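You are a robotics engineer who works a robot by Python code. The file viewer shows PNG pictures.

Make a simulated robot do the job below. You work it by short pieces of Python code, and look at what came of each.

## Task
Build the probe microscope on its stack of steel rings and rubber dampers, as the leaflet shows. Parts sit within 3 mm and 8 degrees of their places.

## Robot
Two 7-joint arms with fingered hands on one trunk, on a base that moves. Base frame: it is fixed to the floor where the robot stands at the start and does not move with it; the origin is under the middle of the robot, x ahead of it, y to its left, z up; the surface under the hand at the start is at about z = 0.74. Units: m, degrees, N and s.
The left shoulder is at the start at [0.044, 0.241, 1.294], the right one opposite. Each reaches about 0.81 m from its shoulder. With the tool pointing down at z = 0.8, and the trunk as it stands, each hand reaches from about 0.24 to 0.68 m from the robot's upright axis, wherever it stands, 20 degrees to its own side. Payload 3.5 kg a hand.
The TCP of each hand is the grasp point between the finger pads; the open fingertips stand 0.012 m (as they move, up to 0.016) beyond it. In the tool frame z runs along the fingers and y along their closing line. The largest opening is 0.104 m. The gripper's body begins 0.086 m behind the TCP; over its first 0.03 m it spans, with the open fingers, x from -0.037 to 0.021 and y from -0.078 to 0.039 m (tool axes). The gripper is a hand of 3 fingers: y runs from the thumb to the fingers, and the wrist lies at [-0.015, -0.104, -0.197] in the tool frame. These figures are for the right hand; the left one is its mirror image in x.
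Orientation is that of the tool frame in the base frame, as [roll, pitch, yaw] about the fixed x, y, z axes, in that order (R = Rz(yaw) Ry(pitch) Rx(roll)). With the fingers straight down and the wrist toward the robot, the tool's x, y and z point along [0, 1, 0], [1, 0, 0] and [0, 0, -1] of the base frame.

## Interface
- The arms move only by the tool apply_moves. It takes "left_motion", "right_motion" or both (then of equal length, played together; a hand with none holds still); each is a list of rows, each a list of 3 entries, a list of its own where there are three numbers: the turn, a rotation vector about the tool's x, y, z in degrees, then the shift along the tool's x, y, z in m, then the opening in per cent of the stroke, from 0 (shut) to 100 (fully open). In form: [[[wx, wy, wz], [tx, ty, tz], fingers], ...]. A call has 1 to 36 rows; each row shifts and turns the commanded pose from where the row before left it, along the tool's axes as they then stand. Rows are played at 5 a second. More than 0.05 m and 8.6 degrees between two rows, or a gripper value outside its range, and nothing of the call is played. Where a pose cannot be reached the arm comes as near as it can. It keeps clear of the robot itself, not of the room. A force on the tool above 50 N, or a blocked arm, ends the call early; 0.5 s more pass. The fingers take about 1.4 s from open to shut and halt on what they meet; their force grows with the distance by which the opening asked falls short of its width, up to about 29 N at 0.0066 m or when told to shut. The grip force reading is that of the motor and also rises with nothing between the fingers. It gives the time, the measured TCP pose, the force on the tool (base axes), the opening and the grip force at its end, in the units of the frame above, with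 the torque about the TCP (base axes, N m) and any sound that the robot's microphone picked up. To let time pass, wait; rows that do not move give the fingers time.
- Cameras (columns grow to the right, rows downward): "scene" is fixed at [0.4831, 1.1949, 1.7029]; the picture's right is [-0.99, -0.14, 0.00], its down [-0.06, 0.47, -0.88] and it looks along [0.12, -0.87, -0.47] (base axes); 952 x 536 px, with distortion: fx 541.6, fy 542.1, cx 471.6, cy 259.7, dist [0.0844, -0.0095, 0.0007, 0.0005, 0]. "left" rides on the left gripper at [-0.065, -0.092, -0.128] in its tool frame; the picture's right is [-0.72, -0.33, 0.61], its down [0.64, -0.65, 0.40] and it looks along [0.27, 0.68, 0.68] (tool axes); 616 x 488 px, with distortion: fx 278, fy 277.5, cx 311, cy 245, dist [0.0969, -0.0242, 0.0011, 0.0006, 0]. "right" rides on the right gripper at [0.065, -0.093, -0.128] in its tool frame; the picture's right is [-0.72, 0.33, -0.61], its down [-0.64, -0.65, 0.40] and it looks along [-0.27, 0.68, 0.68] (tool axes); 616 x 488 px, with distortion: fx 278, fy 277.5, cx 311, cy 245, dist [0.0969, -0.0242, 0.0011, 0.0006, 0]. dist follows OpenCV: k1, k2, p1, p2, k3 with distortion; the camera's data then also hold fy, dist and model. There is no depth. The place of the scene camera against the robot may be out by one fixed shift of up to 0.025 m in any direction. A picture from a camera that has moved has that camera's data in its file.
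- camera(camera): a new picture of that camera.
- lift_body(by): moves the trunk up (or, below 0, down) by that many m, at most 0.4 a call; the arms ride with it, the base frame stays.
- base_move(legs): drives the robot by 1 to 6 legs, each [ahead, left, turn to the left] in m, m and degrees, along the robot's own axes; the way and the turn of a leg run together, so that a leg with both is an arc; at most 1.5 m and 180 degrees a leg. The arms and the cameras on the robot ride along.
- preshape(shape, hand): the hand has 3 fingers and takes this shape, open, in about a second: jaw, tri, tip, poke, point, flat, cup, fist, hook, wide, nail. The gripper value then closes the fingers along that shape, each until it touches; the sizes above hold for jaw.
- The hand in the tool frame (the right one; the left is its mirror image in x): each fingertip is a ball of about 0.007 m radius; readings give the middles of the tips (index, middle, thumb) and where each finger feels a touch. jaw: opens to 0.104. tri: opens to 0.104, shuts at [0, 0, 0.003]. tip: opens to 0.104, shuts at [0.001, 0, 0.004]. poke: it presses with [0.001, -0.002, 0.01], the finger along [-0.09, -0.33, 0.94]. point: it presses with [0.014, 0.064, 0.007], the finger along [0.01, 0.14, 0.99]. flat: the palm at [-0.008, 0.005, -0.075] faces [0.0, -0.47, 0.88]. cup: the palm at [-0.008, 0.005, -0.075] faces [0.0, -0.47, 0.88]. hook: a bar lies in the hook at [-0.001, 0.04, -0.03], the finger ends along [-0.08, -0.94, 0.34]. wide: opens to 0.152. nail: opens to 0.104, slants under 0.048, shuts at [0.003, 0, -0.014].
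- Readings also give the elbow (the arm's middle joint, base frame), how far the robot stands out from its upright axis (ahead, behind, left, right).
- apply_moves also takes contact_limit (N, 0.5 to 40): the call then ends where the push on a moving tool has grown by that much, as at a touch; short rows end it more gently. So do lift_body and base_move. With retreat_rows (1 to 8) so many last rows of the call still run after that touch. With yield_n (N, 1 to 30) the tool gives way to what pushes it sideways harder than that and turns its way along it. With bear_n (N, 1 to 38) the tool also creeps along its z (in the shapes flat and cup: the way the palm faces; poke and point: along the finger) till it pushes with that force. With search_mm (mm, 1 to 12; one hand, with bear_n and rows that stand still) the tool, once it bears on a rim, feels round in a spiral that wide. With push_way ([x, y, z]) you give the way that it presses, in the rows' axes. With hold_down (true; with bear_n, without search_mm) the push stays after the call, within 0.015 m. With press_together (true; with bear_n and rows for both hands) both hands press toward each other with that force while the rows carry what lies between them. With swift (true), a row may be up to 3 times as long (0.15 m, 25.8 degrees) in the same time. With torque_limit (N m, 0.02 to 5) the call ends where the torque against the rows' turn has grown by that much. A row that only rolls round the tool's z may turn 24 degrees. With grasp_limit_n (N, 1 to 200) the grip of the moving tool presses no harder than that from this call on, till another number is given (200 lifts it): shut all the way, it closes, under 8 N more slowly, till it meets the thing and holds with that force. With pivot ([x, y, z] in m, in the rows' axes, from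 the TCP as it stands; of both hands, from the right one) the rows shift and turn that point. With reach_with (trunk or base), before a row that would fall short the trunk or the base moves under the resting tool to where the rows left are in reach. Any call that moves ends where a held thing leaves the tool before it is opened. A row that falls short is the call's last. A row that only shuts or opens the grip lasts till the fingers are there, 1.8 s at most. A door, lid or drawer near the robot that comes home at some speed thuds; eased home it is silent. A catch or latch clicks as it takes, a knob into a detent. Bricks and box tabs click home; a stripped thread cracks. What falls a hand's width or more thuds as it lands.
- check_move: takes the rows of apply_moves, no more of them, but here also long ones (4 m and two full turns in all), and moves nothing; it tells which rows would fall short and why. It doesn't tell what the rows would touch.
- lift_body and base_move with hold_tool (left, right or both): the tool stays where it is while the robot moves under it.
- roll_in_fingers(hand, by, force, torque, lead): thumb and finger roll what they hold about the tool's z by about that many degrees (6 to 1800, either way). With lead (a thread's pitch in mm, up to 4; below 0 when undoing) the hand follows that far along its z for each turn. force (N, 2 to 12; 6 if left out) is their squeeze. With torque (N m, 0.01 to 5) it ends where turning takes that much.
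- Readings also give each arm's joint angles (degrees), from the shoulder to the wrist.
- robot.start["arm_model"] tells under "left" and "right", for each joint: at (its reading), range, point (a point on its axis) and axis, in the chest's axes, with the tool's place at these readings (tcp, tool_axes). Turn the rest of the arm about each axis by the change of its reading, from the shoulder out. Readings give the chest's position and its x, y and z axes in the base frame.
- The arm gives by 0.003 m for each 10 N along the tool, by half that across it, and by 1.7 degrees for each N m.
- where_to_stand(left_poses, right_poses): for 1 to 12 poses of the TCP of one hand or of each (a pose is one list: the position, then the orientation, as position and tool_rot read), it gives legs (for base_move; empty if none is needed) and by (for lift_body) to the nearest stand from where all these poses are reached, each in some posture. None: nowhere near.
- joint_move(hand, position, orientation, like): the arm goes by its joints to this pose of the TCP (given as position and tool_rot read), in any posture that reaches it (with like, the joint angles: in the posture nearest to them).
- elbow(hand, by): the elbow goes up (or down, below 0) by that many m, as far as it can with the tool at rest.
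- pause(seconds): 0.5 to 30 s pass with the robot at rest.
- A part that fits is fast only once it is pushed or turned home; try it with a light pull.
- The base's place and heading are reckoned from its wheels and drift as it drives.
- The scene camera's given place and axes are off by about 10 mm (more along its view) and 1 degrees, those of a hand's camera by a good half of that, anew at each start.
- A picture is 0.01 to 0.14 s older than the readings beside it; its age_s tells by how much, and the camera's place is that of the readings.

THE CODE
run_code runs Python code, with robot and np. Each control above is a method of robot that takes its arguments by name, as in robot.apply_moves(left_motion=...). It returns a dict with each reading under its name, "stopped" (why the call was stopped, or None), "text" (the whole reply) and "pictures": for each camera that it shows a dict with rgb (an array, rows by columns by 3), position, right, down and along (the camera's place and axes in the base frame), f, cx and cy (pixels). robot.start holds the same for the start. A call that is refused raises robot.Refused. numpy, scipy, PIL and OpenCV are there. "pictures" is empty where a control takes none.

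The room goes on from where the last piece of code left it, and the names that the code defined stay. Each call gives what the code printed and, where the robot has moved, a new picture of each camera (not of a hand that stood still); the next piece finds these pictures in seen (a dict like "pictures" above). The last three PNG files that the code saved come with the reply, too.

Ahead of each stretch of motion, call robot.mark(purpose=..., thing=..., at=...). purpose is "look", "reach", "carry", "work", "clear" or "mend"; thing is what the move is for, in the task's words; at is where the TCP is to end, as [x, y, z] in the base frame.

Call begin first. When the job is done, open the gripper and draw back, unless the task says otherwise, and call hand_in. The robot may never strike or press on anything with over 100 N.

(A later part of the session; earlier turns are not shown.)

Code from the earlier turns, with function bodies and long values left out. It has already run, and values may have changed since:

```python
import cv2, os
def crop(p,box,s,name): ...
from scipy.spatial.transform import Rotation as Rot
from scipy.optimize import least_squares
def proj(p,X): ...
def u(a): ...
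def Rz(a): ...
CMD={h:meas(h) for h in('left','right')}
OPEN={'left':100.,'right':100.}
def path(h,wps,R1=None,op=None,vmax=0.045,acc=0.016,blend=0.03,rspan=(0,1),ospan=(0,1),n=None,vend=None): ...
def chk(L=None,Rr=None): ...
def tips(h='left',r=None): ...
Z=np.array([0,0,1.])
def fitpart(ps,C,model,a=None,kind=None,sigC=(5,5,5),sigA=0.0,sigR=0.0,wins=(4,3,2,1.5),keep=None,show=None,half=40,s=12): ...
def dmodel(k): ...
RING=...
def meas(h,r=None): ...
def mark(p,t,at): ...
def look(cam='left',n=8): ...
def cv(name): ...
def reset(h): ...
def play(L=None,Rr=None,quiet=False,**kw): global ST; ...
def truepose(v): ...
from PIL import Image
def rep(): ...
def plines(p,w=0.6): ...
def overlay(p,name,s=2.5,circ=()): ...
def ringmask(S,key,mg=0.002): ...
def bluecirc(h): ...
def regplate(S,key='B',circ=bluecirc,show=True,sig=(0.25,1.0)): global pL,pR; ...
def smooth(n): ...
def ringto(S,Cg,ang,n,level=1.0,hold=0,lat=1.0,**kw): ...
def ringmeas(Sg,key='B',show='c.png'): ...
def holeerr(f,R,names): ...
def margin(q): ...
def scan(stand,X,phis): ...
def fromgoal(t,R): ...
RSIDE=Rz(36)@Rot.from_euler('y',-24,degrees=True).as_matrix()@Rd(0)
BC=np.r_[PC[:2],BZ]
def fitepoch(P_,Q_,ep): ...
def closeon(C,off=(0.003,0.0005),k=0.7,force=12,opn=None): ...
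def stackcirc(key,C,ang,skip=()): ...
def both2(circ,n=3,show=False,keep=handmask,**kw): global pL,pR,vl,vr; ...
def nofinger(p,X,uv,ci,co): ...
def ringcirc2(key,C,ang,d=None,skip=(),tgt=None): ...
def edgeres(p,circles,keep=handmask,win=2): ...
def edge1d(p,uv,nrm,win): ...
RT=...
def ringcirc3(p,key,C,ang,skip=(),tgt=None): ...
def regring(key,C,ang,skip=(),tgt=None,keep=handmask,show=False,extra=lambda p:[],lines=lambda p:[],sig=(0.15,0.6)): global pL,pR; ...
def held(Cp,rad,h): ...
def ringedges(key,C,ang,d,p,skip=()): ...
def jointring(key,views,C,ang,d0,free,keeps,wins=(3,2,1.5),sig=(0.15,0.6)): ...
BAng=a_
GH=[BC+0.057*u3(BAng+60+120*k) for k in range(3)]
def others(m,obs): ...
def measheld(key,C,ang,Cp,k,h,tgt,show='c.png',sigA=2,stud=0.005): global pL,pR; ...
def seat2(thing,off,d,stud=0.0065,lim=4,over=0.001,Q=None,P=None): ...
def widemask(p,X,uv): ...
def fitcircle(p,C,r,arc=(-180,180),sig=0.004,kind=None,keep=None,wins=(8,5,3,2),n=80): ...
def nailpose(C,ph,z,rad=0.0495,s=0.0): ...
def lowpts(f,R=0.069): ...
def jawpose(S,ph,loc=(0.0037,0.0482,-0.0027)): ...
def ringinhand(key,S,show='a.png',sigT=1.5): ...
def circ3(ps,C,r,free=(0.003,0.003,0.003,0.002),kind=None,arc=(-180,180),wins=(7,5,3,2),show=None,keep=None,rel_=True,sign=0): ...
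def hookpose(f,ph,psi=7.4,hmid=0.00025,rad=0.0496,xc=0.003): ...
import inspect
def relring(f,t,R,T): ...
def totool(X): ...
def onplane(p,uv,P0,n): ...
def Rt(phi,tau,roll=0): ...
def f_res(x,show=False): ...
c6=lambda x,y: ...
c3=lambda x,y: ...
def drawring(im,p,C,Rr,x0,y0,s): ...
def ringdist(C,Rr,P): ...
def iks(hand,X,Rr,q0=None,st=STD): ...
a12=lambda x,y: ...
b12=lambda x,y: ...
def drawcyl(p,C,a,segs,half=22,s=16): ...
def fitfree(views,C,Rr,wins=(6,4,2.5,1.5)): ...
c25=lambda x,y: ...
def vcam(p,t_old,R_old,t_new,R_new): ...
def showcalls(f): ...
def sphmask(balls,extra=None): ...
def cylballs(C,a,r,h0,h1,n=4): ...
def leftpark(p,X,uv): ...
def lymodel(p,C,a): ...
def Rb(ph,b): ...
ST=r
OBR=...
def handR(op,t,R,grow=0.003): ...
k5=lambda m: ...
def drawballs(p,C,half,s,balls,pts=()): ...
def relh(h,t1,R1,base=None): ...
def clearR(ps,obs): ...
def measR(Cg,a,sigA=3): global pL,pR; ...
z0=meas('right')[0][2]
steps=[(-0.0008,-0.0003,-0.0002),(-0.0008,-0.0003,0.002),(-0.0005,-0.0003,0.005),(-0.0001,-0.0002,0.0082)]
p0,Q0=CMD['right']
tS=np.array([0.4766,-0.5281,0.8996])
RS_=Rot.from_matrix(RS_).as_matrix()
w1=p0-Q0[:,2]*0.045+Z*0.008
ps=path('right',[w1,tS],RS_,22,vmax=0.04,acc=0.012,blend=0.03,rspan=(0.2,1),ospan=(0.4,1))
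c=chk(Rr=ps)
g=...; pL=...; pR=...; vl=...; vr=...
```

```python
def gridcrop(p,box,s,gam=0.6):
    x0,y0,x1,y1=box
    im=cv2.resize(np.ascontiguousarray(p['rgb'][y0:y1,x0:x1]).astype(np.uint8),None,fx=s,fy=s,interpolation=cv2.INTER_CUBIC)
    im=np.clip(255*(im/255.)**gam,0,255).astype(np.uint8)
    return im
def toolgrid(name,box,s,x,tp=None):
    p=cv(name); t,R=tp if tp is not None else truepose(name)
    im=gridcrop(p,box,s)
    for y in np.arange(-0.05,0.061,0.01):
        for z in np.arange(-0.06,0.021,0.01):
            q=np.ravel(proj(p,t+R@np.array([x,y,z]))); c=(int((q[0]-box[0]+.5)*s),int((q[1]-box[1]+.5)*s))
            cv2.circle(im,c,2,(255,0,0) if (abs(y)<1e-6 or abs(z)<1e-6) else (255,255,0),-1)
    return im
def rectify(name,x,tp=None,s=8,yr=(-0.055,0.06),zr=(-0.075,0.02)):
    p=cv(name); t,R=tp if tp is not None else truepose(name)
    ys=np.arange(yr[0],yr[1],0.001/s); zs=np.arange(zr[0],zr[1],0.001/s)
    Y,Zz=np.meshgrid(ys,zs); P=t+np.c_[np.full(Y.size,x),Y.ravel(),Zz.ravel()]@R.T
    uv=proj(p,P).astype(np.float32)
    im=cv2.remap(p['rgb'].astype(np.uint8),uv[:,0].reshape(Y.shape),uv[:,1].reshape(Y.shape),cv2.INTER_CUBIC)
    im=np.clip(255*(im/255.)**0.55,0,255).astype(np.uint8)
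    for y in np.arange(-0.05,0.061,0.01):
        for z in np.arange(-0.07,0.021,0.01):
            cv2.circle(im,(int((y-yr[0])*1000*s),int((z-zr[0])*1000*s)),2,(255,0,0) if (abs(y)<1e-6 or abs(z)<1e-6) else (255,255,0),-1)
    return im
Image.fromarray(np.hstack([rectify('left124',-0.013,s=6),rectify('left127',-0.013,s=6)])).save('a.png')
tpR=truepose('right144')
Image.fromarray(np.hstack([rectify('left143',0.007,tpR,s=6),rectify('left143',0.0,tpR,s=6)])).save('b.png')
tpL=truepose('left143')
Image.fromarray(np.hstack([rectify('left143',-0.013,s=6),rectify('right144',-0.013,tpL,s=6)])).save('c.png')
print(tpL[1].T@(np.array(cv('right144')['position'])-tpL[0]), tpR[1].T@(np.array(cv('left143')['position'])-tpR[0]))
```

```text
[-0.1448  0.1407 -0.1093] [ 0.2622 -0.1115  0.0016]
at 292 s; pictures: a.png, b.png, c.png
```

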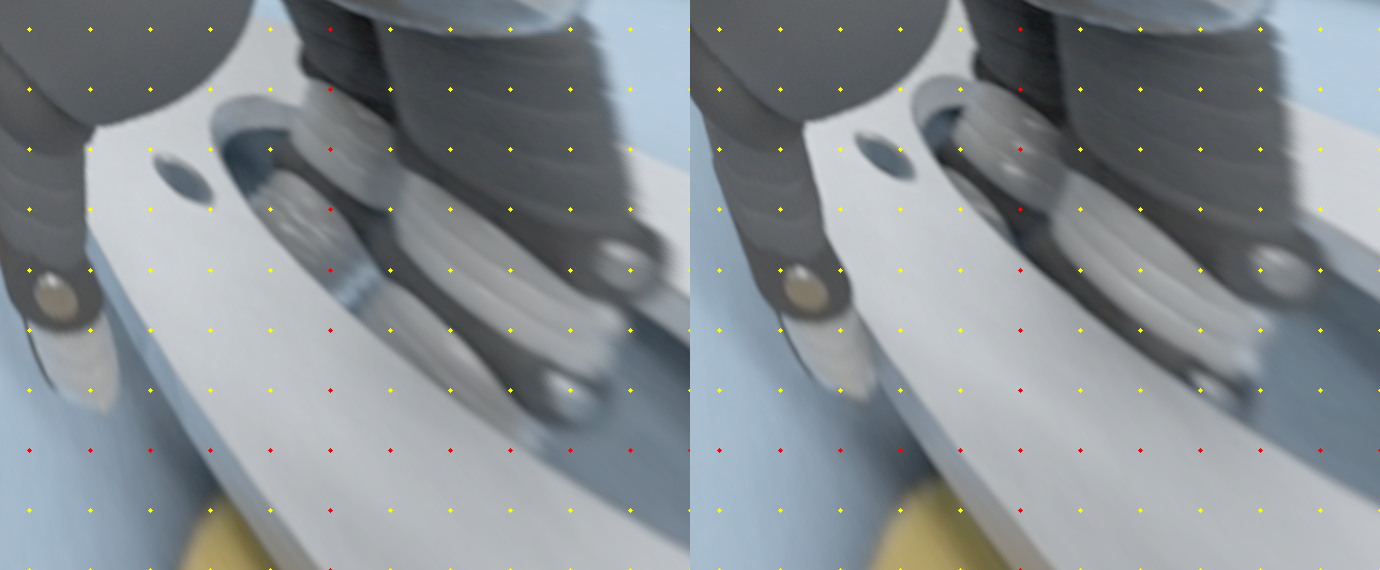

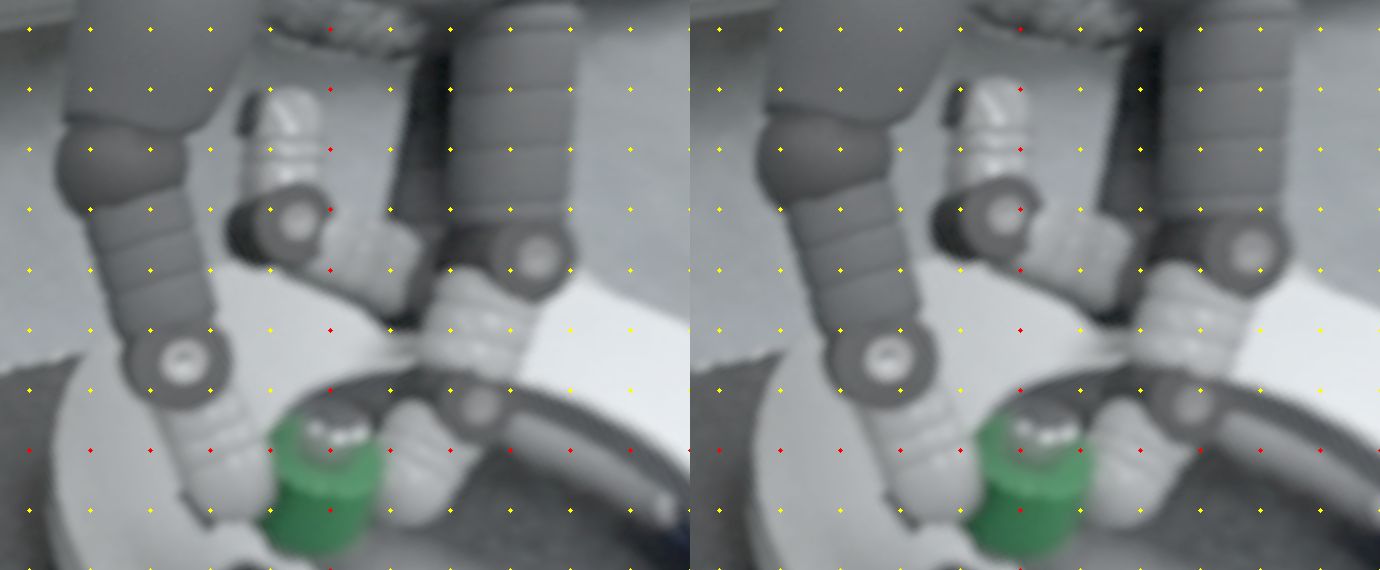

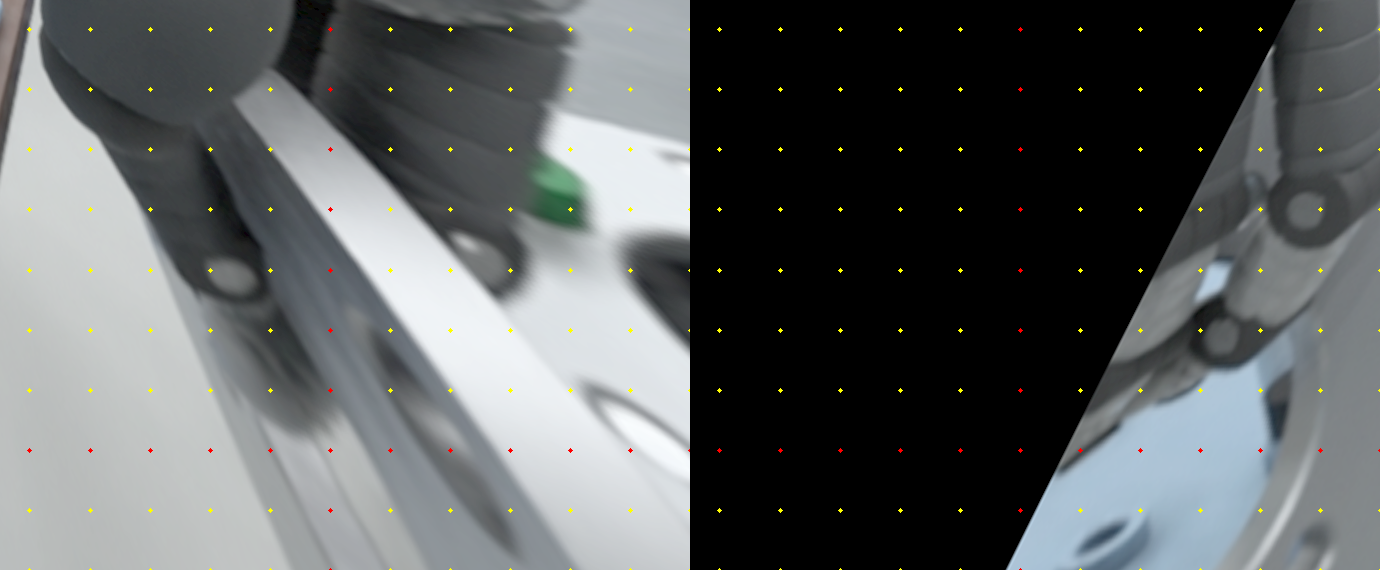

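```python
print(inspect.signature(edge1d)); showcalls(edge1d)
def gray(p):
    if '_g' not in p: p['_g']=cv2.GaussianBlur((p['rgb'].astype(np.float32)/255.).mean(2)**1.0,(0,0),0.6)
    return p['_g']
def ringsamples(p,C,Rr,key='S'):
    d=RING[key]; L=Rr.T@(np.array(p['position'])-C)
    hf,hb=(0,-0.010) if L[2]>-0.005 else (-0.010,0)      # face toward / away from the camera
    az=np.arctan2(L[1],L[0]); rho=np.hypot(L[0],L[1]); out=[]
    ro=d['ro']; hw=np.arccos(min(ro/rho,1)) if rho>ro else 0
    sg_=1 if hf==0 else -1
    for a in np.linspace(0,2*np.pi,90,endpoint=False):
        near=abs((a-az+np.pi)%(2*np.pi)-np.pi)<hw
        if near:
            out.append((0,0,ro-0.0004,a,hf-sg_*0.0003)); out.append((0,0,ro-0.0003,a,hb+sg_*0.0004))
        else: out.append((0,0,ro-0.0003,a,hf-sg_*0.0003))
    if d['ri']:
        for a in np.linspace(0,2*np.pi,48,endpoint=False): out.append((0,0,d['ri']+0.0001,a,hf-sg_*0.0003))
    if abs(L[2])/np.linalg.norm(L)>0.3:
        for k in range(3):
            for (RR,hr,off) in ((d['Ro'],d['ho']-0.0002,0),(d['Ri'],d['hi']-0.0001,60)):
                c=RR*u(120*k+off)
                for a in np.linspace(0,2*np.pi,10,endpoint=False): out.append((c[0],c[1],hr,a,hf))
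    S=np.array(out); P=np.c_[S[:,0]+S[:,2]*np.cos(S[:,3]),S[:,1]+S[:,2]*np.sin(S[:,3]),S[:,4]]
    Tn=np.c_[-np.sin(S[:,3]),np.cos(S[:,3]),0*S[:,3]]
    return P,Tn
def findedges(p,uv,nr,w):
    G=gray(p); ss=np.arange(-w-1,w+1.01,0.25)
    xs=(uv[:,0,None]+nr[:,0,None]*ss).astype(np.float32); ys=(uv[:,1,None]+nr[:,1,None]*ss).astype(np.float32)
    tx,ty=-nr[:,1,None].astype(np.float32),nr[:,0,None].astype(np.float32)
    I=sum(cv2.remap(G,xs+k*tx,ys+k*ty,cv2.INTER_CUBIC) for k in (-0.7,0,0.7))/3
    D=np.abs(I[:,4:]-I[:,:-4]); s2=ss[2:-2]; D2=D*np.exp(-0.5*(s2/(1.2*w))**2)
    j=D2.argmax(1); ok=(j>0)&(j<len(s2)-1); j=np.clip(j,1,len(s2)-2); i=np.arange(len(j))
    a,b,c=D[i,j-1],D[i,j],D[i,j+1]; ok&=(b>=a-1e-3)&(b>=c-1e-3)&(b>0.012)
    off=np.clip(0.5*(a-c)/np.minimum(a-2*b+c,-1e-6),-1,1)*0.25
    return s2[j]+off,ok
def fitany(pics,C,Rr,masks,key='S',wins=(8,5,3,2,1.5),sigC=6,sigR=6,show='a.png',sc=3):
    x=np.zeros(6); C0,R0=np.array(C),np.array(Rr)
    pose=lambda x:(C0+x[:3]*1e-3,Rot.from_rotvec(np.radians(x[3:])).as_matrix()@R0)
    for w in wins:
        C,Rr=pose(x); obs=[]
        for p,m in zip(pics,masks):
            P,Tn=ringsamples(p,C,Rr,key); X=C+P@Rr.T; uv=proj(p,X); tg=proj(p,X+1e-4*Tn@Rr.T)-uv
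            tg/=np.linalg.norm(tg,axis=1)[:,None]; nr=np.c_[-tg[:,1],tg[:,0]]
            H,W=p['rgb'].shape[:2]
            ok=(uv[:,0]>4)&(uv[:,0]<W-5)&(uv[:,1]>4)&(uv[:,1]<H-5)
            if m: ok&=m(p,X,uv)
            if ok.sum()<3: obs.append((p,P[:0],uv[:0],nr[:0],P)); continue
            s,k=findedges(p,uv[ok],nr[ok],w)
            obs.append((p,P[ok][k],(uv[ok]+nr[ok]*s[:,None])[k],nr[ok][k],P))
        def res(x):
            C,Rr=pose(x)
            return np.concatenate([((proj(p,C+P@Rr.T)-q)*n).sum(1)/0.5 for p,P,q,n,_ in obs if len(P)]+[x[:3]/sigC,x[3:]/sigR])
        o=least_squares(res,x,loss='cauchy',f_scale=max(1,w/2)); x=o.x
    C,Rr=pose(x); sd=np.sqrt(np.diag(np.linalg.inv(o.jac.T@o.jac)))
    print('ring',C.round(4),'normal az %.1f tilt %.2f'%(np.degrees(np.arctan2(Rr[1,2],Rr[0,2])),np.degrees(np.arccos(Rr[2,2]))),'n',[len(b[1]) for b in obs],'mad %.2f'%(np.median(abs(o.fun[:-6]))*0.5),'sd',sd.round(2))
    if show:
        ims=[]
        for p,P,q,n,Pall in obs:
            uv=proj(p,C+Pall@Rr.T); c=(uv.max(0)+uv.min(0))/2; hf=max((uv.max(0)-uv.min(0)).max()/2+14,30); s=390/hf
            M=np.array([[s,0,390-s*c[0]],[0,s,390-s*c[1]]]); im=cv2.warpAffine(p['rgb'].astype(np.uint8),M,(780,780),flags=cv2.INTER_CUBIC)
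            im=np.clip(255*(im/255.)**0.75,0,255).astype(np.uint8)
            for a in uv: cv2.circle(im,tuple((M@np.r_[a,1]).round().astype(int).tolist()),1,(255,255,0),-1)
            for a in q: cv2.circle(im,tuple((M@np.r_[a,1]).round().astype(int).tolist()),1,(255,0,255),-1)
            ims.append(im)
        Image.fromarray(np.hstack(ims)).save(show)
    return C,Rr
def handL(op,t,R,grow=0.002):
    k=np.interp
    tip=np.array([k(op,[0,14.5,29.6,50],[0.002,0.014,0.022,0.0325]),0.0035]); dip=np.array([k(op,[0,14.5,29.6,50],[0.013,0.025,0.0315,0.040]),-0.009]); pip=np.array([k(op,[0,14.5,29.6,50],[0.026,0.0345,0.043,0.049]),-0.031]); mcp=np.array([0.032,-0.078])
    tt=np.array([k(op,[0,14.5,29.6,50],[0.003,-0.0153,-0.0207,-0.0325]),0.002]); ip=np.array([k(op,[0,14.5,29.6,50],[-0.010,-0.0235,-0.028,-0.038]),-0.017]); tm=np.array([k(op,[0,14.5,29.6,50],[-0.027,-0.034,-0.036,-0.042]),-0.0475])
    B=[]
    for x in (-0.006,0.011):
        for a,b,r0,r1 in ((tip,dip,0.0075,0.008),(dip-[0.002,0],pip-[0.002,0],0.009,0.01),(pip,mcp,0.01,0.012),(mcp,np.array([0.0,-0.13]),0.016,0.022)):
            for s in np.linspace(0,1,5): B.append(np.r_[x,a+(b-a)*s,r0+(r1-r0)*s])
    for a,b,r0,r1 in ((tt,ip,0.008,0.0095),(ip,tm,0.0095,0.0115),(tm+[0.006,-0.016],np.array([-0.022,-0.09]),0.018,0.02)):
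        for s in np.linspace(0,1,5): B.append(np.r_[0,a+(b-a)*s,r0+(r1-r0)*s])
    return [np.r_[t+R@b[:3],b[3]+grow] for b in B]
def ownmask(p,X,uv):
    return ~((uv[:,0]<210)&(uv[:,1]>150))
t,R=meas('left')
locH=np.array([-0.0043,0.0173,0.0093]); RlH=Rot.from_matrix(np.array([[-0.5,0.822,-0.274],[0.072,0.355,0.932],[0.863,0.446,-0.237]])).as_matrix()
HB=handL(0,t,R)
Cs,Rs=fitany([pL,pR],t+R@locH,R@RlH,[sphmask(HB,ownmask),sphmask(HB)])
print('in tool',R.T@(Cs-t),(R.T@Rs).round(3))
```

```text
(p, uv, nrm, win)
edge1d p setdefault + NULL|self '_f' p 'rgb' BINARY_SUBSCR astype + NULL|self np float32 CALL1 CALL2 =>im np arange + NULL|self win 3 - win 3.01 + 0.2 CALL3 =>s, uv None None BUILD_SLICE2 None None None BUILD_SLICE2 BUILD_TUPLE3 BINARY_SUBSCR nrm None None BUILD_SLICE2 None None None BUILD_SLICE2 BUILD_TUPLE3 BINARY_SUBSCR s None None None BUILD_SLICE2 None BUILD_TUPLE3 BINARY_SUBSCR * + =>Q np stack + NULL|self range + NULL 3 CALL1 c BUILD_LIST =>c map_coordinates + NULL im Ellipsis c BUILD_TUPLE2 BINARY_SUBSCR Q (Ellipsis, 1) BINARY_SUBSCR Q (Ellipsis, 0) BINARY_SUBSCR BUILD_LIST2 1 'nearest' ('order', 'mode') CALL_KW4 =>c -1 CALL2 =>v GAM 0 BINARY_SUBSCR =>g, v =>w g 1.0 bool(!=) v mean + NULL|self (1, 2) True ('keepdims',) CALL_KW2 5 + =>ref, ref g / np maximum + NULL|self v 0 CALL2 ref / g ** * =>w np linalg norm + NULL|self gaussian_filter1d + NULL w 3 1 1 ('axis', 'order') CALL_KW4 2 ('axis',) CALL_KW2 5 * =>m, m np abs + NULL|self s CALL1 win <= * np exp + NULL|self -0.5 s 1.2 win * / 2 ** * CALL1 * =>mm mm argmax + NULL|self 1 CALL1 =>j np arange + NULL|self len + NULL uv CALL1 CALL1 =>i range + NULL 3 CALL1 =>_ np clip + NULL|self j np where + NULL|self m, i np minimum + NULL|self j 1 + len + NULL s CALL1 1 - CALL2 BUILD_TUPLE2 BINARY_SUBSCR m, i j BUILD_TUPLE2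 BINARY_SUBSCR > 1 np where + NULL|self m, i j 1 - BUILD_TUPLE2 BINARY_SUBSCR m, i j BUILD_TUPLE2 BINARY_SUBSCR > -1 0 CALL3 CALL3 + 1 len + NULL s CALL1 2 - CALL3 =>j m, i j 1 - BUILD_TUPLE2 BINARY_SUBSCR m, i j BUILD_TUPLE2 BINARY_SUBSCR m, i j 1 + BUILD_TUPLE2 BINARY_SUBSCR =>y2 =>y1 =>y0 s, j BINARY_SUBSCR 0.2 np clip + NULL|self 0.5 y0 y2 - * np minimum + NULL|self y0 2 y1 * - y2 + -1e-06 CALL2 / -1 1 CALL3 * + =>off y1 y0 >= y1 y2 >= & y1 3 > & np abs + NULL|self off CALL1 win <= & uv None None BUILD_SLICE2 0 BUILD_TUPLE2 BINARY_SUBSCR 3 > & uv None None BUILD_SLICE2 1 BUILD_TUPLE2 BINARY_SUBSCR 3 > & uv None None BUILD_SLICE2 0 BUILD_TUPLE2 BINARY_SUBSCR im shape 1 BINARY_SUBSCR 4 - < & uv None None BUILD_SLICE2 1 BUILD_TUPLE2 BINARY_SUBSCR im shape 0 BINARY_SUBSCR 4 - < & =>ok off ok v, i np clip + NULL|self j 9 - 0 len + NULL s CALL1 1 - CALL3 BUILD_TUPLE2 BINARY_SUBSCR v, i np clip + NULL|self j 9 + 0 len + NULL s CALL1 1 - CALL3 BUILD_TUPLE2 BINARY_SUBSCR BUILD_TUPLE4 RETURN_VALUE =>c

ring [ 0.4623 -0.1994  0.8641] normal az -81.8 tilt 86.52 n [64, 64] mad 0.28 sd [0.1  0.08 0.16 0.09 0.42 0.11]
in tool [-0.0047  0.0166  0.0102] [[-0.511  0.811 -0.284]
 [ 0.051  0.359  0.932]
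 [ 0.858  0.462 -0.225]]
at 292 s; pictures: a.png
```

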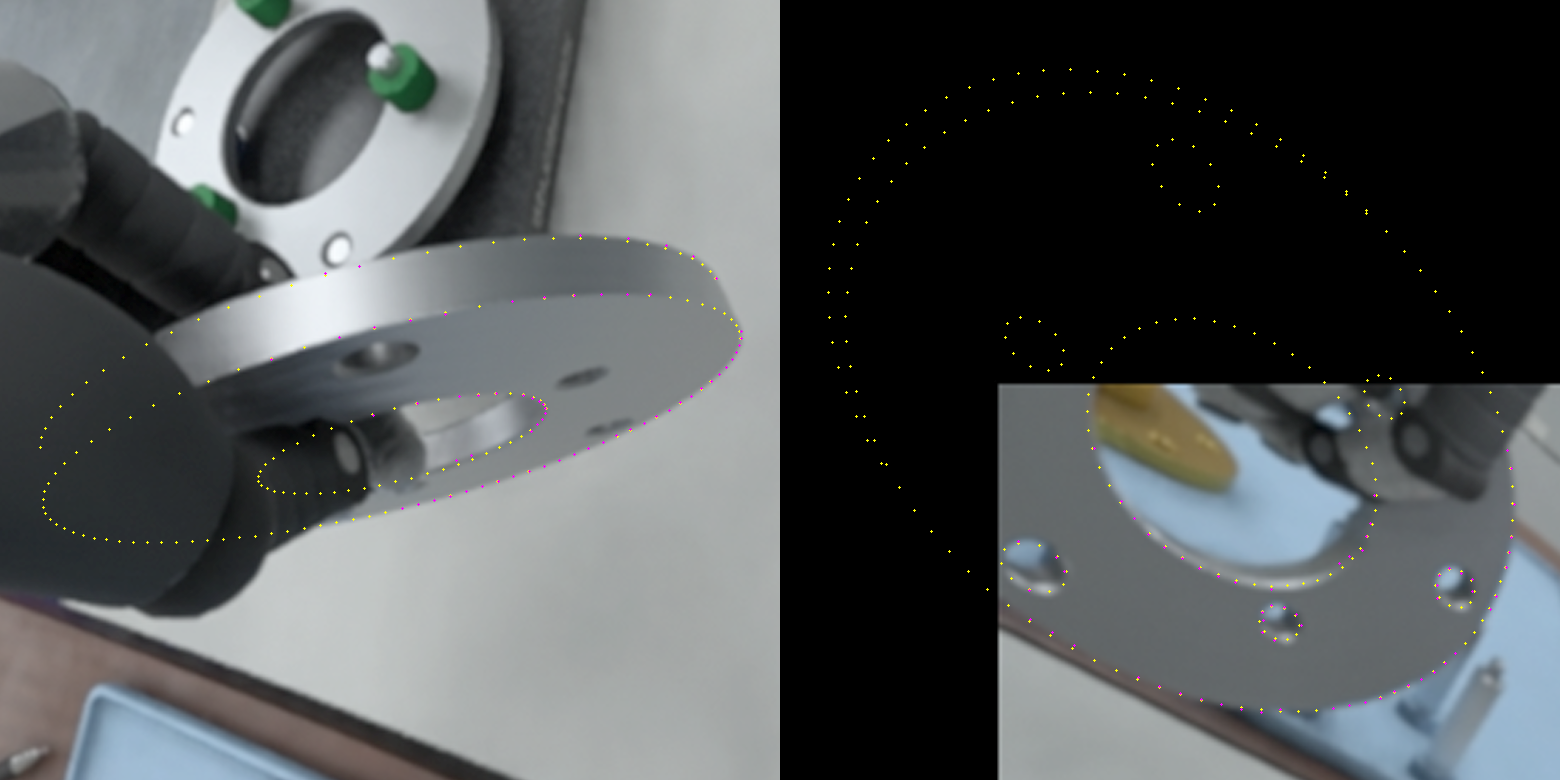

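```python
PH=-70; Bp=np.array([0.415,-0.255]); ZC=0.7446
reset('left'); OPEN['left']=0
R1=Rt(PH,28); t1=np.r_[Bp,ZC+0.021+0.0995]-R1@np.array([0,0.005,-0.019])
ps=path('left',[t1],R1,7,vmax=0.018,acc=0.005,n=9,ospan=(0.35,1))
print(len(ps),t1,[round(o,1) for _,_,o in ps]); c=chk(ps)
print(iks('left',np.r_[Bp-0.1*u(PH),0.772],Rt(PH,45),np.array(ST['left_joint angles'])))
mark('mend','small steel ring',t1)
r=play(ps)
def ringnow(Cs,Rs,op,right=True,**kw):
    global pL,pR,vl,vr
    vl=look('left',2); pL=cv(vl); t,R=meas('left'); HB=handL(op,t,R)
    if right: vr=look('right',2); pR=cv(vr)
    Cs,Rs=fitany([pL,pR] if right else [pL],Cs,Rs,[sphmask(HB,ownmask),sphmask(HB)],**kw)
    a=Rs[:,2]; up=Z-a*a[2]; 
    gdir=-(R[:,1]-a*(R[:,1]@a)) if abs(R[:,1]@a)<0.6 else up; gdir=gdir/np.linalg.norm(gdir); up/=max(np.linalg.norm(up),1e-9)
    K=Cs+gdir*0.0305-a*0.01
    low=Cs-0.069*up-0.01*a*(a[2]>0)
    L=(tips('left')-Cs)@Rs
    print(' K tool',(R.T@(K-t)*1000).round(1),'normal tool',(R.T@a).round(3),'theta %.1f'%np.degrees(np.arctan2(-(R.T@a)[1],-(R.T@a)[2])),'low',low.round(4))
    print(' tips r',(np.hypot(L[:,0],L[:,1])*1000).round(1),'h',((L[:,2]+0.01)*1000).round(1),'grip az in ring %.1f'%np.degrees(np.arctan2((gdir@Rs)[1],(gdir@Rs)[0])))
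    return Cs,Rs,K,low
t,R=meas('left')
Rg=Rz(-3)@Rs; Cg=t+R@np.array([-0.002,0.006,-0.013])-Z*0.0305+Rg[:,2]*0.005
vl=look('left',1); vr=look('right',1)
ims=[]
for p in (cv(vl),cv(vr)):
    im=cv2.resize(p['rgb'].astype(np.uint8),None,fx=1.5,fy=1.5); drawring(im,p,Cg,Rg,0,0,1.5); ims.append(im)
Image.fromarray(np.hstack(ims)).save('a.png')
```

```text
9 [ 0.4104 -0.2425  0.8507] [np.float64(0.0), np.float64(0.0), np.float64(0.0), np.float64(0.8), np.float64(2.6), np.float64(4.5), np.float64(5.9), np.float64(6.7), np.float64(7.0)]
every row is in reach
left fingertips at the last pose, as now bent (base frame): [[0.397, -0.24, 0.849], [0.414, -0.238, 0.847], [0.405, -0.243, 0.851]]
(array([  39.4186,   34.4173,  -51.613 ,  109.4273,   47.5632, -107.7946,   15.3455]), np.float64(0.001078477194414701), np.float64(7.205447250504889))
t=294.6 left stop=None pos=[ 0.4086 -0.2421  0.8486] rot=[-151.8, 0.0, 20.4] err=[-1.9  0.3 -2.1] [ 0.2  0.1 -0.2] F=[-0.7, -0.7, -3.6] M=[0.06, 0.04, 0.0] open=0.0099 grip=0.0
   tips [[-0.007, 0.0082, 0.003], [0.01, 0.0088, 0.0021], [0.0012, -0.0022, -0.0014]] q [51.3, 33.5, -51.7, 114.4, 53.1, -102.1, 21.2] chest [0.0218, -0.1962, 1.1772]
   > left_touch: [[-0.007, 0.0102, -0.0071], [0.0126, 0.0165, -0.0079], [-0.0022, -0.0144, -0.0366]]
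at 295 s; pictures: scene, left, a.png
```

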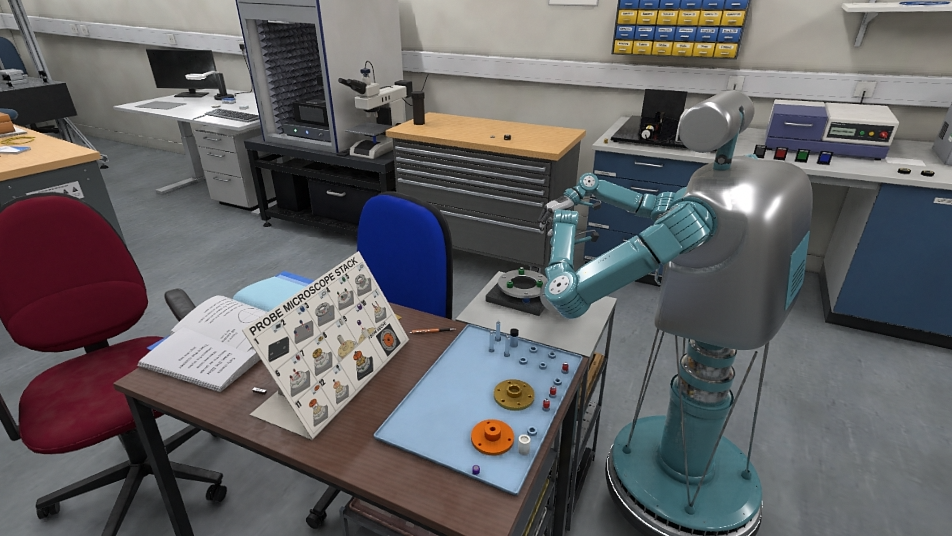

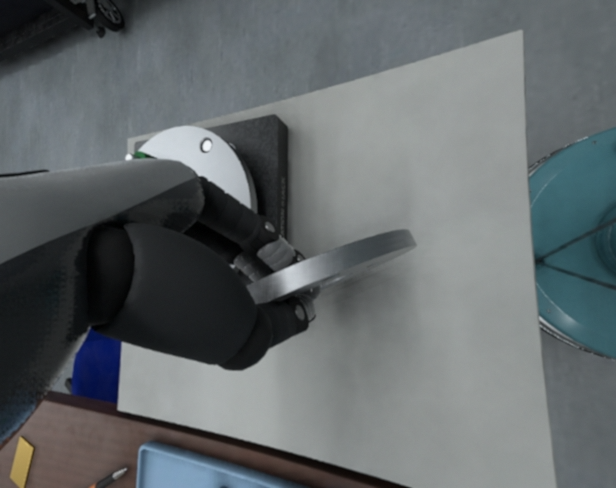

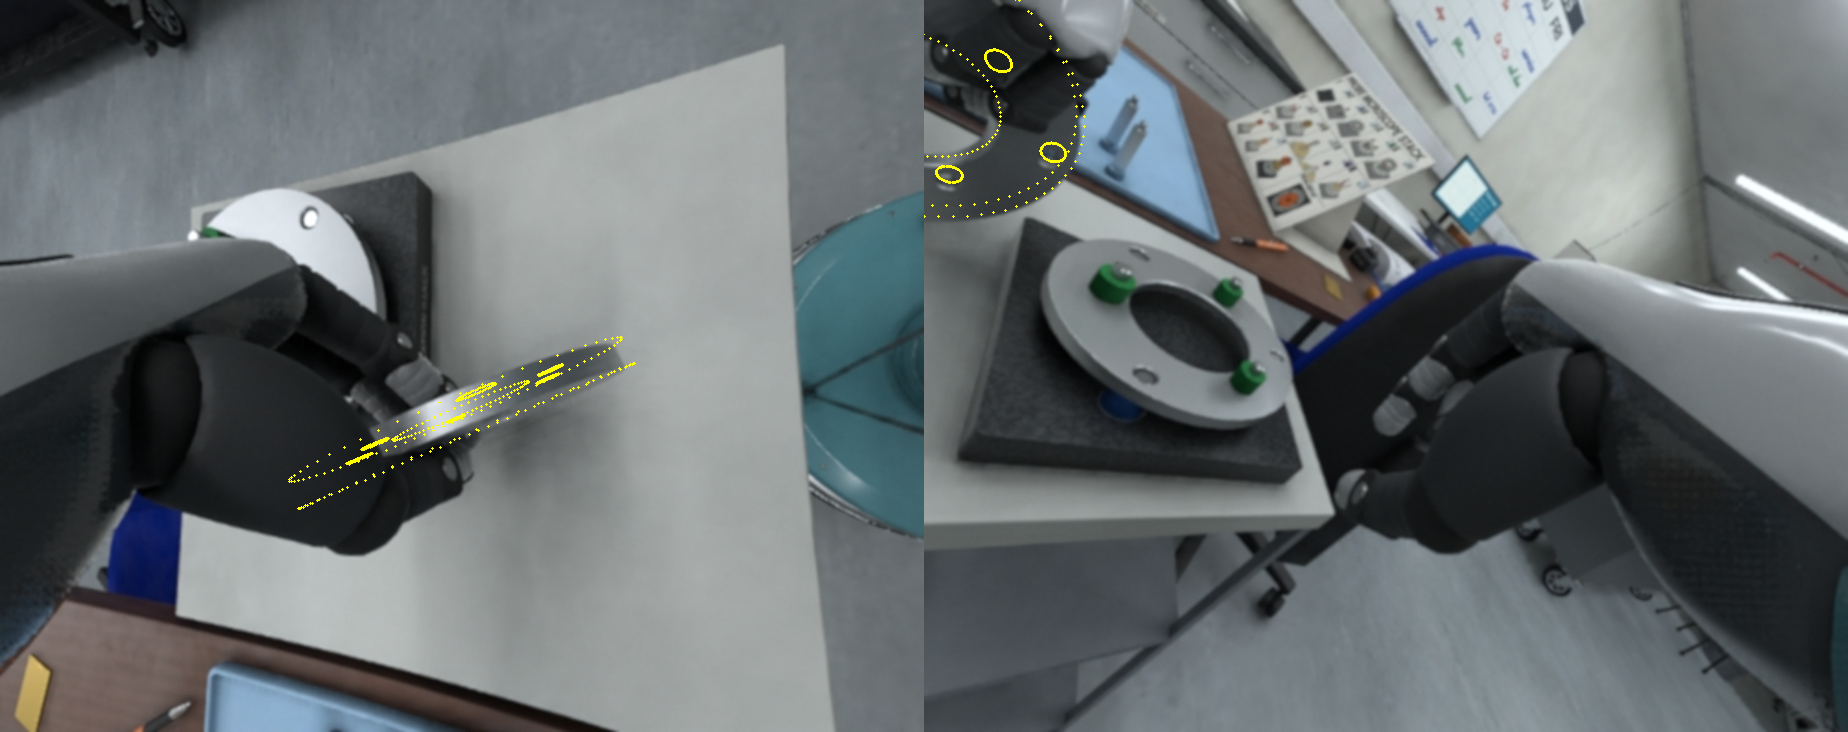

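```python
Cs,Rs,K,low=ringnow(Cg-Z*0.006,Rg,10,wins=(12,8,5,3,2,1.5))
```

```text
ring [ 0.4079 -0.2622  0.826 ] normal az -86.6 tilt 85.71 n [55, 27] mad 0.17 sd [0.2  0.09 0.23 0.08 0.4  0.18]
 K tool [-4.   2.7 -9.4] normal tool [-0.281  0.808 -0.518] theta -57.3 low [ 0.4076 -0.2574  0.7564]
 tips r [17.3 22.3 26.6] h [-1.2 -5.  -9.6] grip az in ring -137.6
at 295 s; pictures: a.png
```

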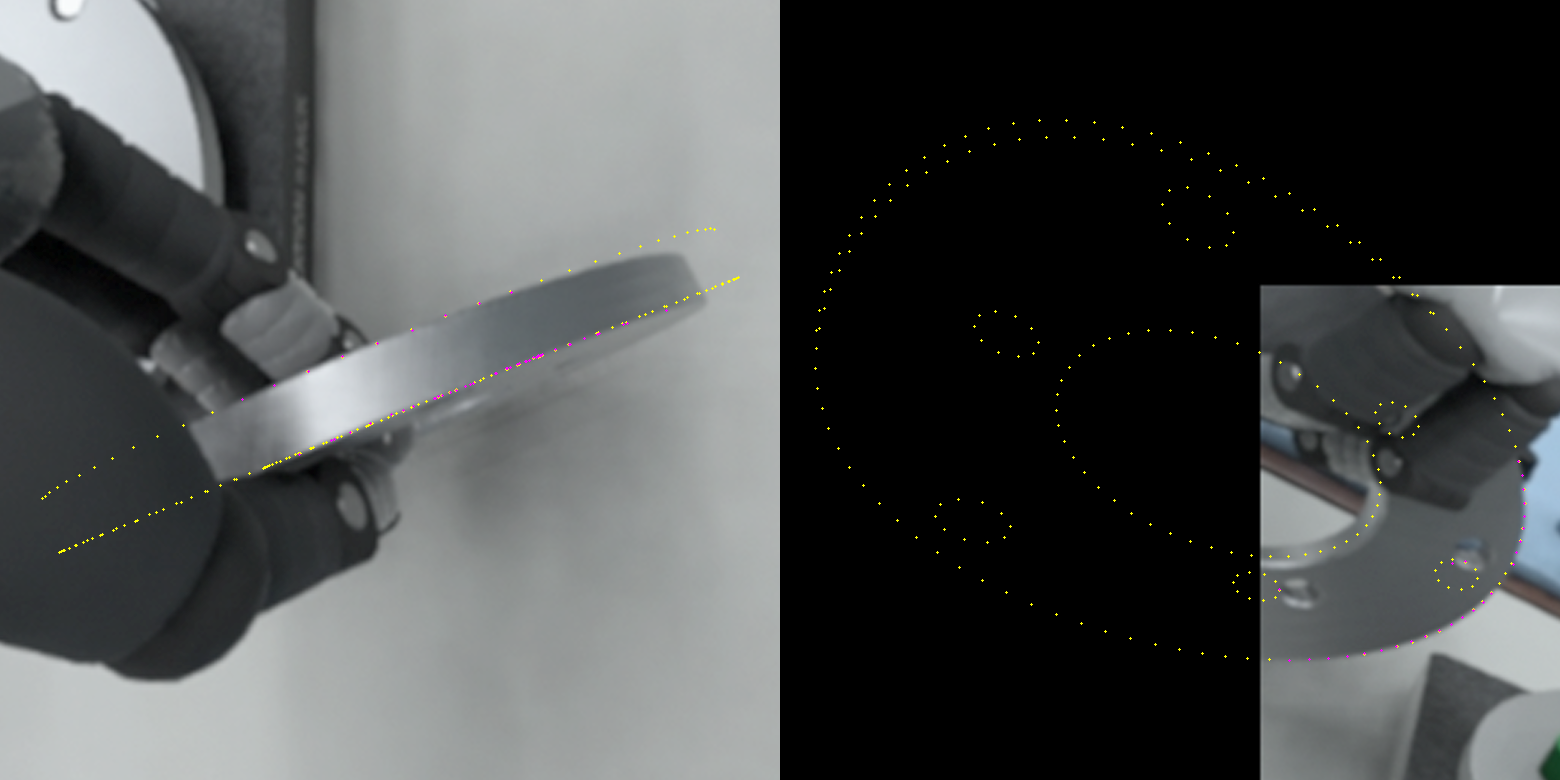

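```python
im=np.hstack([gridcrop(pL,(230,210,430,340),5,0.7)[:650],gridcrop(pR,(0,20,130,150),5,0.6)])
Image.fromarray(im).save('b.png')
r=robot.camera(camera='left'); print({k:r[k] for k in r if k in ('left_force','left_moment','left_touch','left_opening','left_fingertips','time_s')})
```

```text
{}
at 295 s; pictures: b.png
```

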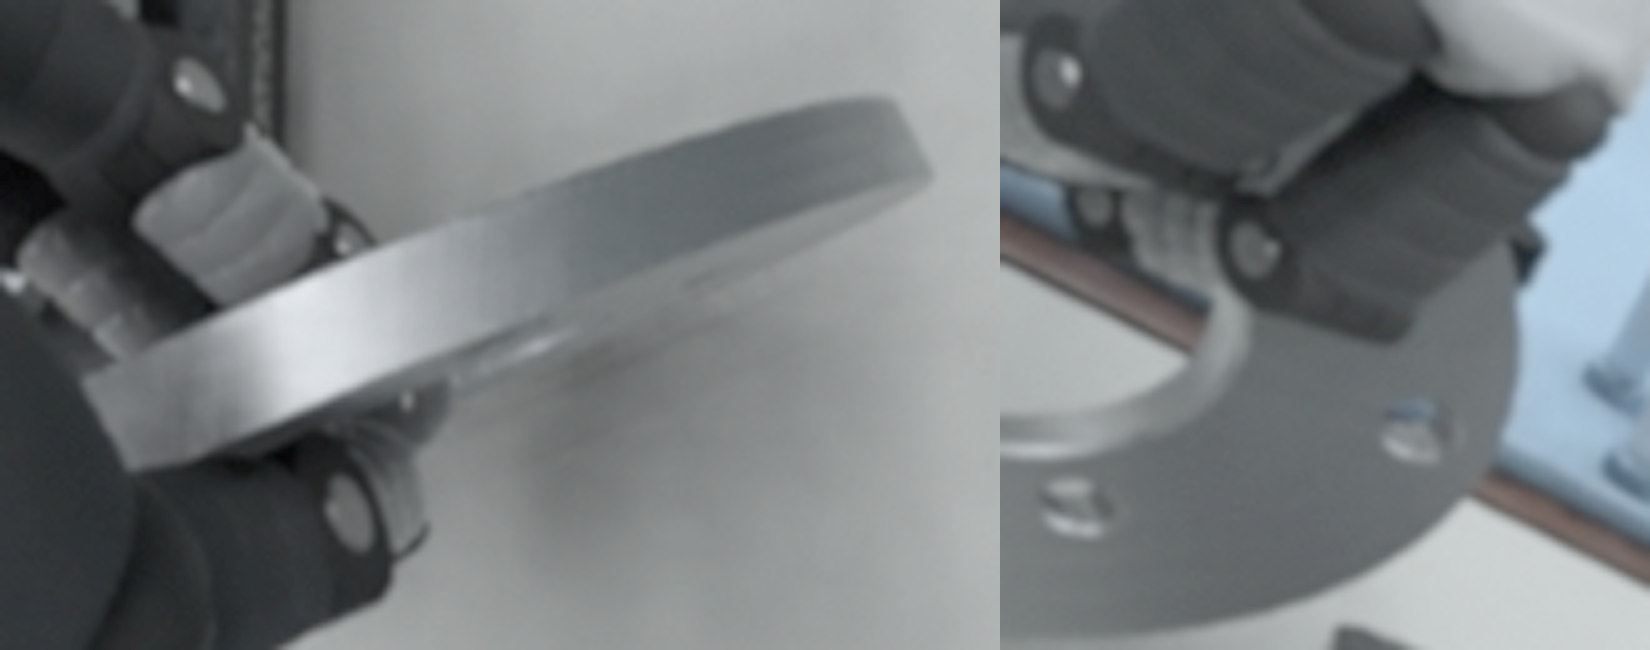

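```python
l5=lambda x,y:np.array([230+x/5-0.4,210+y/5-0.4]); r5=lambda x,y:np.array([(x-1000)/5-0.4,20+y/5-0.4])
HOL=[((0.041,60),r5(1078,506)),((0.057,120),r5(1418,430))]
EDL=[(l5(100,372),0),(l5(380,247),0),(l5(700,130),0),(l5(860,96),0),(l5(893,101),0),(l5(220,452),-0.01),(l5(520,320),-0.01),(l5(800,205),-0.01),(l5(932,172),-0.01),(l5(830,240),-0.01),(l5(700,305),-0.01)]
EDR=[(r5(1100,637),0.069),(r5(1350,577),0.069),(r5(1470,495),0.069),(r5(1517,350),0.069),(r5(1050,455),0.0305),(r5(1200,405),0.0305),(r5(1250,330),0.0305)]
Rinit=Rs.copy()
o=least_squares(f_res,np.r_[Cs,0,0,0],x_scale=[.01]*3+[.1]*3,loss='soft_l1')
print(o.fun.round(1)); Cg=o.x[:3]; Rg=Rot.from_rotvec(o.x[3:6]).as_matrix()@Rinit
Cs,Rs,K,low=ringnow(Cg,Rg,10,wins=(2,1.5),sigC=2,sigR=2)
```

```text
[-0.7 -0.2  1.2 -0.2  0.6  2.2  1.4  2.3  0.2  0.8  1.2  2.2  0.3  4.6  6.9  2.4  3.3  1.2  1.8  1.9  1.2  2.3]
ring [ 0.4084 -0.2624  0.8236] normal az -87.1 tilt 85.65 n [42, 27] mad 0.34 sd [0.22 0.14 0.34 0.11 0.42 0.23]
 K tool [-3.5  4.2 -7.5] normal tool [-0.29   0.805 -0.518] theta -57.3 low [ 0.4081 -0.2577  0.754 ]
 tips r [19.8 23.9 28.9] h [-1.2 -5.2 -9.7] grip az in ring -150.3
at 295 s; pictures: a.png
```

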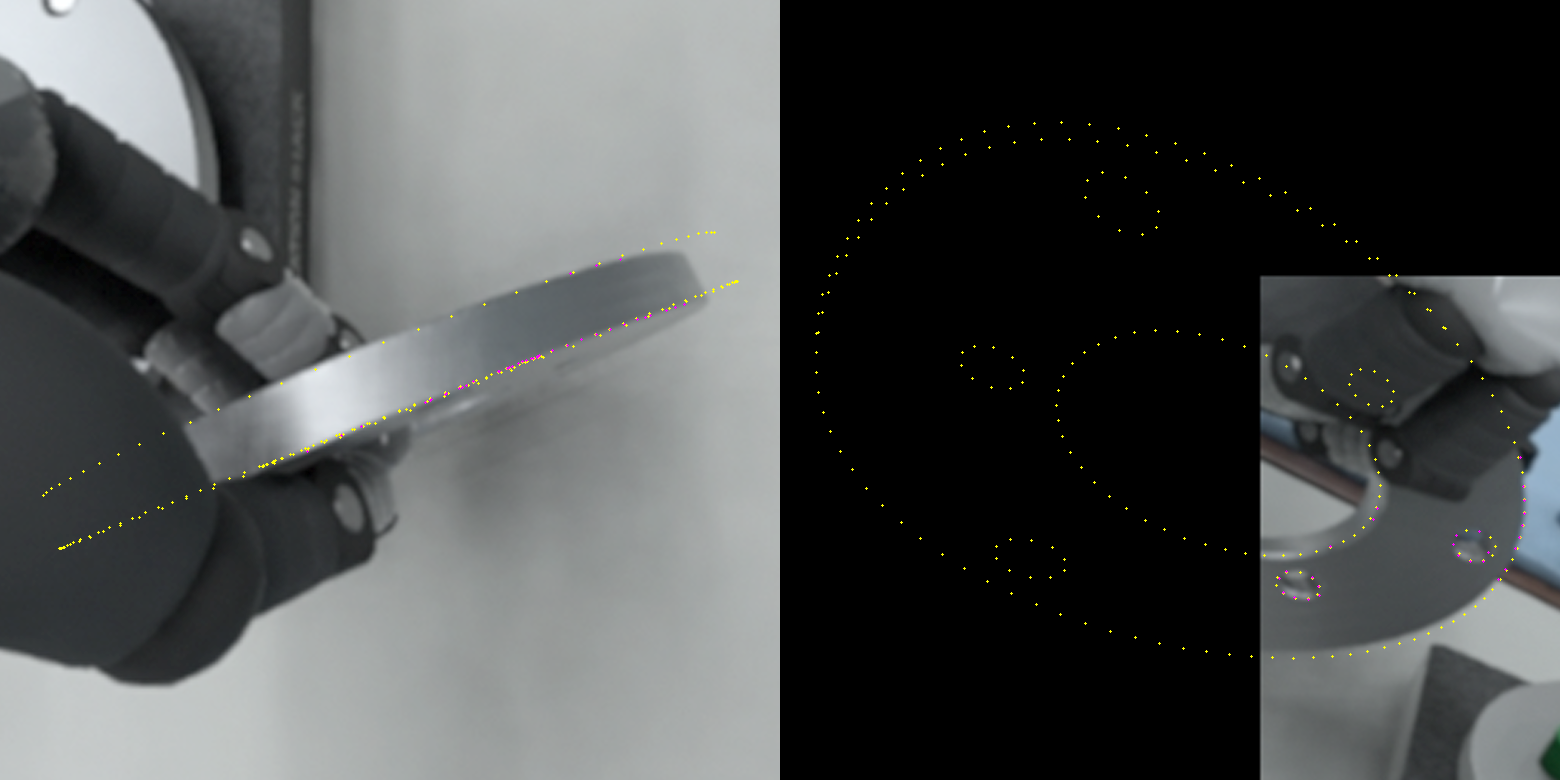

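```python
best=None; R00=Rs.copy()
for dt in (-12,-6,6):
  for dy in (0,8,16):
    Rinit=Rz(dy)@Rot.from_rotvec(np.radians(dt)*np.array([-1,0,0])).as_matrix()@R00
    o=least_squares(f_res,np.r_[Cs+np.array([0.005,0.003,0]),0,0,0],x_scale=[.01]*3+[.1]*3,loss='soft_l1',max_nfev=60)
    if best is None or o.cost<best[0]: best=(o.cost,o.x[:3].copy(),Rot.from_rotvec(o.x[3:6]).as_matrix()@Rinit,o.fun)
print(best[0],best[3].round(1))
Cs,Rs,K,low=ringnow(best[1],best[2],10,wins=(2,1.5),sigC=2,sigR=2)
```

```text
6.251159694120469 [ 0.4 -0.1  0.5  0.5  1.2  0.2  0.7  2.1  2.3  0.2  0.3  0.7  0.8  0.5  0.1  0.2  0.8  0.4  1.2  0.7  0.7  0.5]
ring [ 0.412  -0.2578  0.8197] normal az -84.4 tilt 89.08 n [46, 48] mad 0.24 sd [0.19 0.13 0.25 0.09 0.39 0.17]
 K tool [ 0.5  4.4 -3.9] normal tool [-0.244  0.847 -0.472] theta -60.9 low [ 0.4111 -0.2489  0.7505]
 tips r [23.7 25.  31.5] h [ 1.8 -1.4 -6.9] grip az in ring -148.8
at 295 s; pictures: a.png
```

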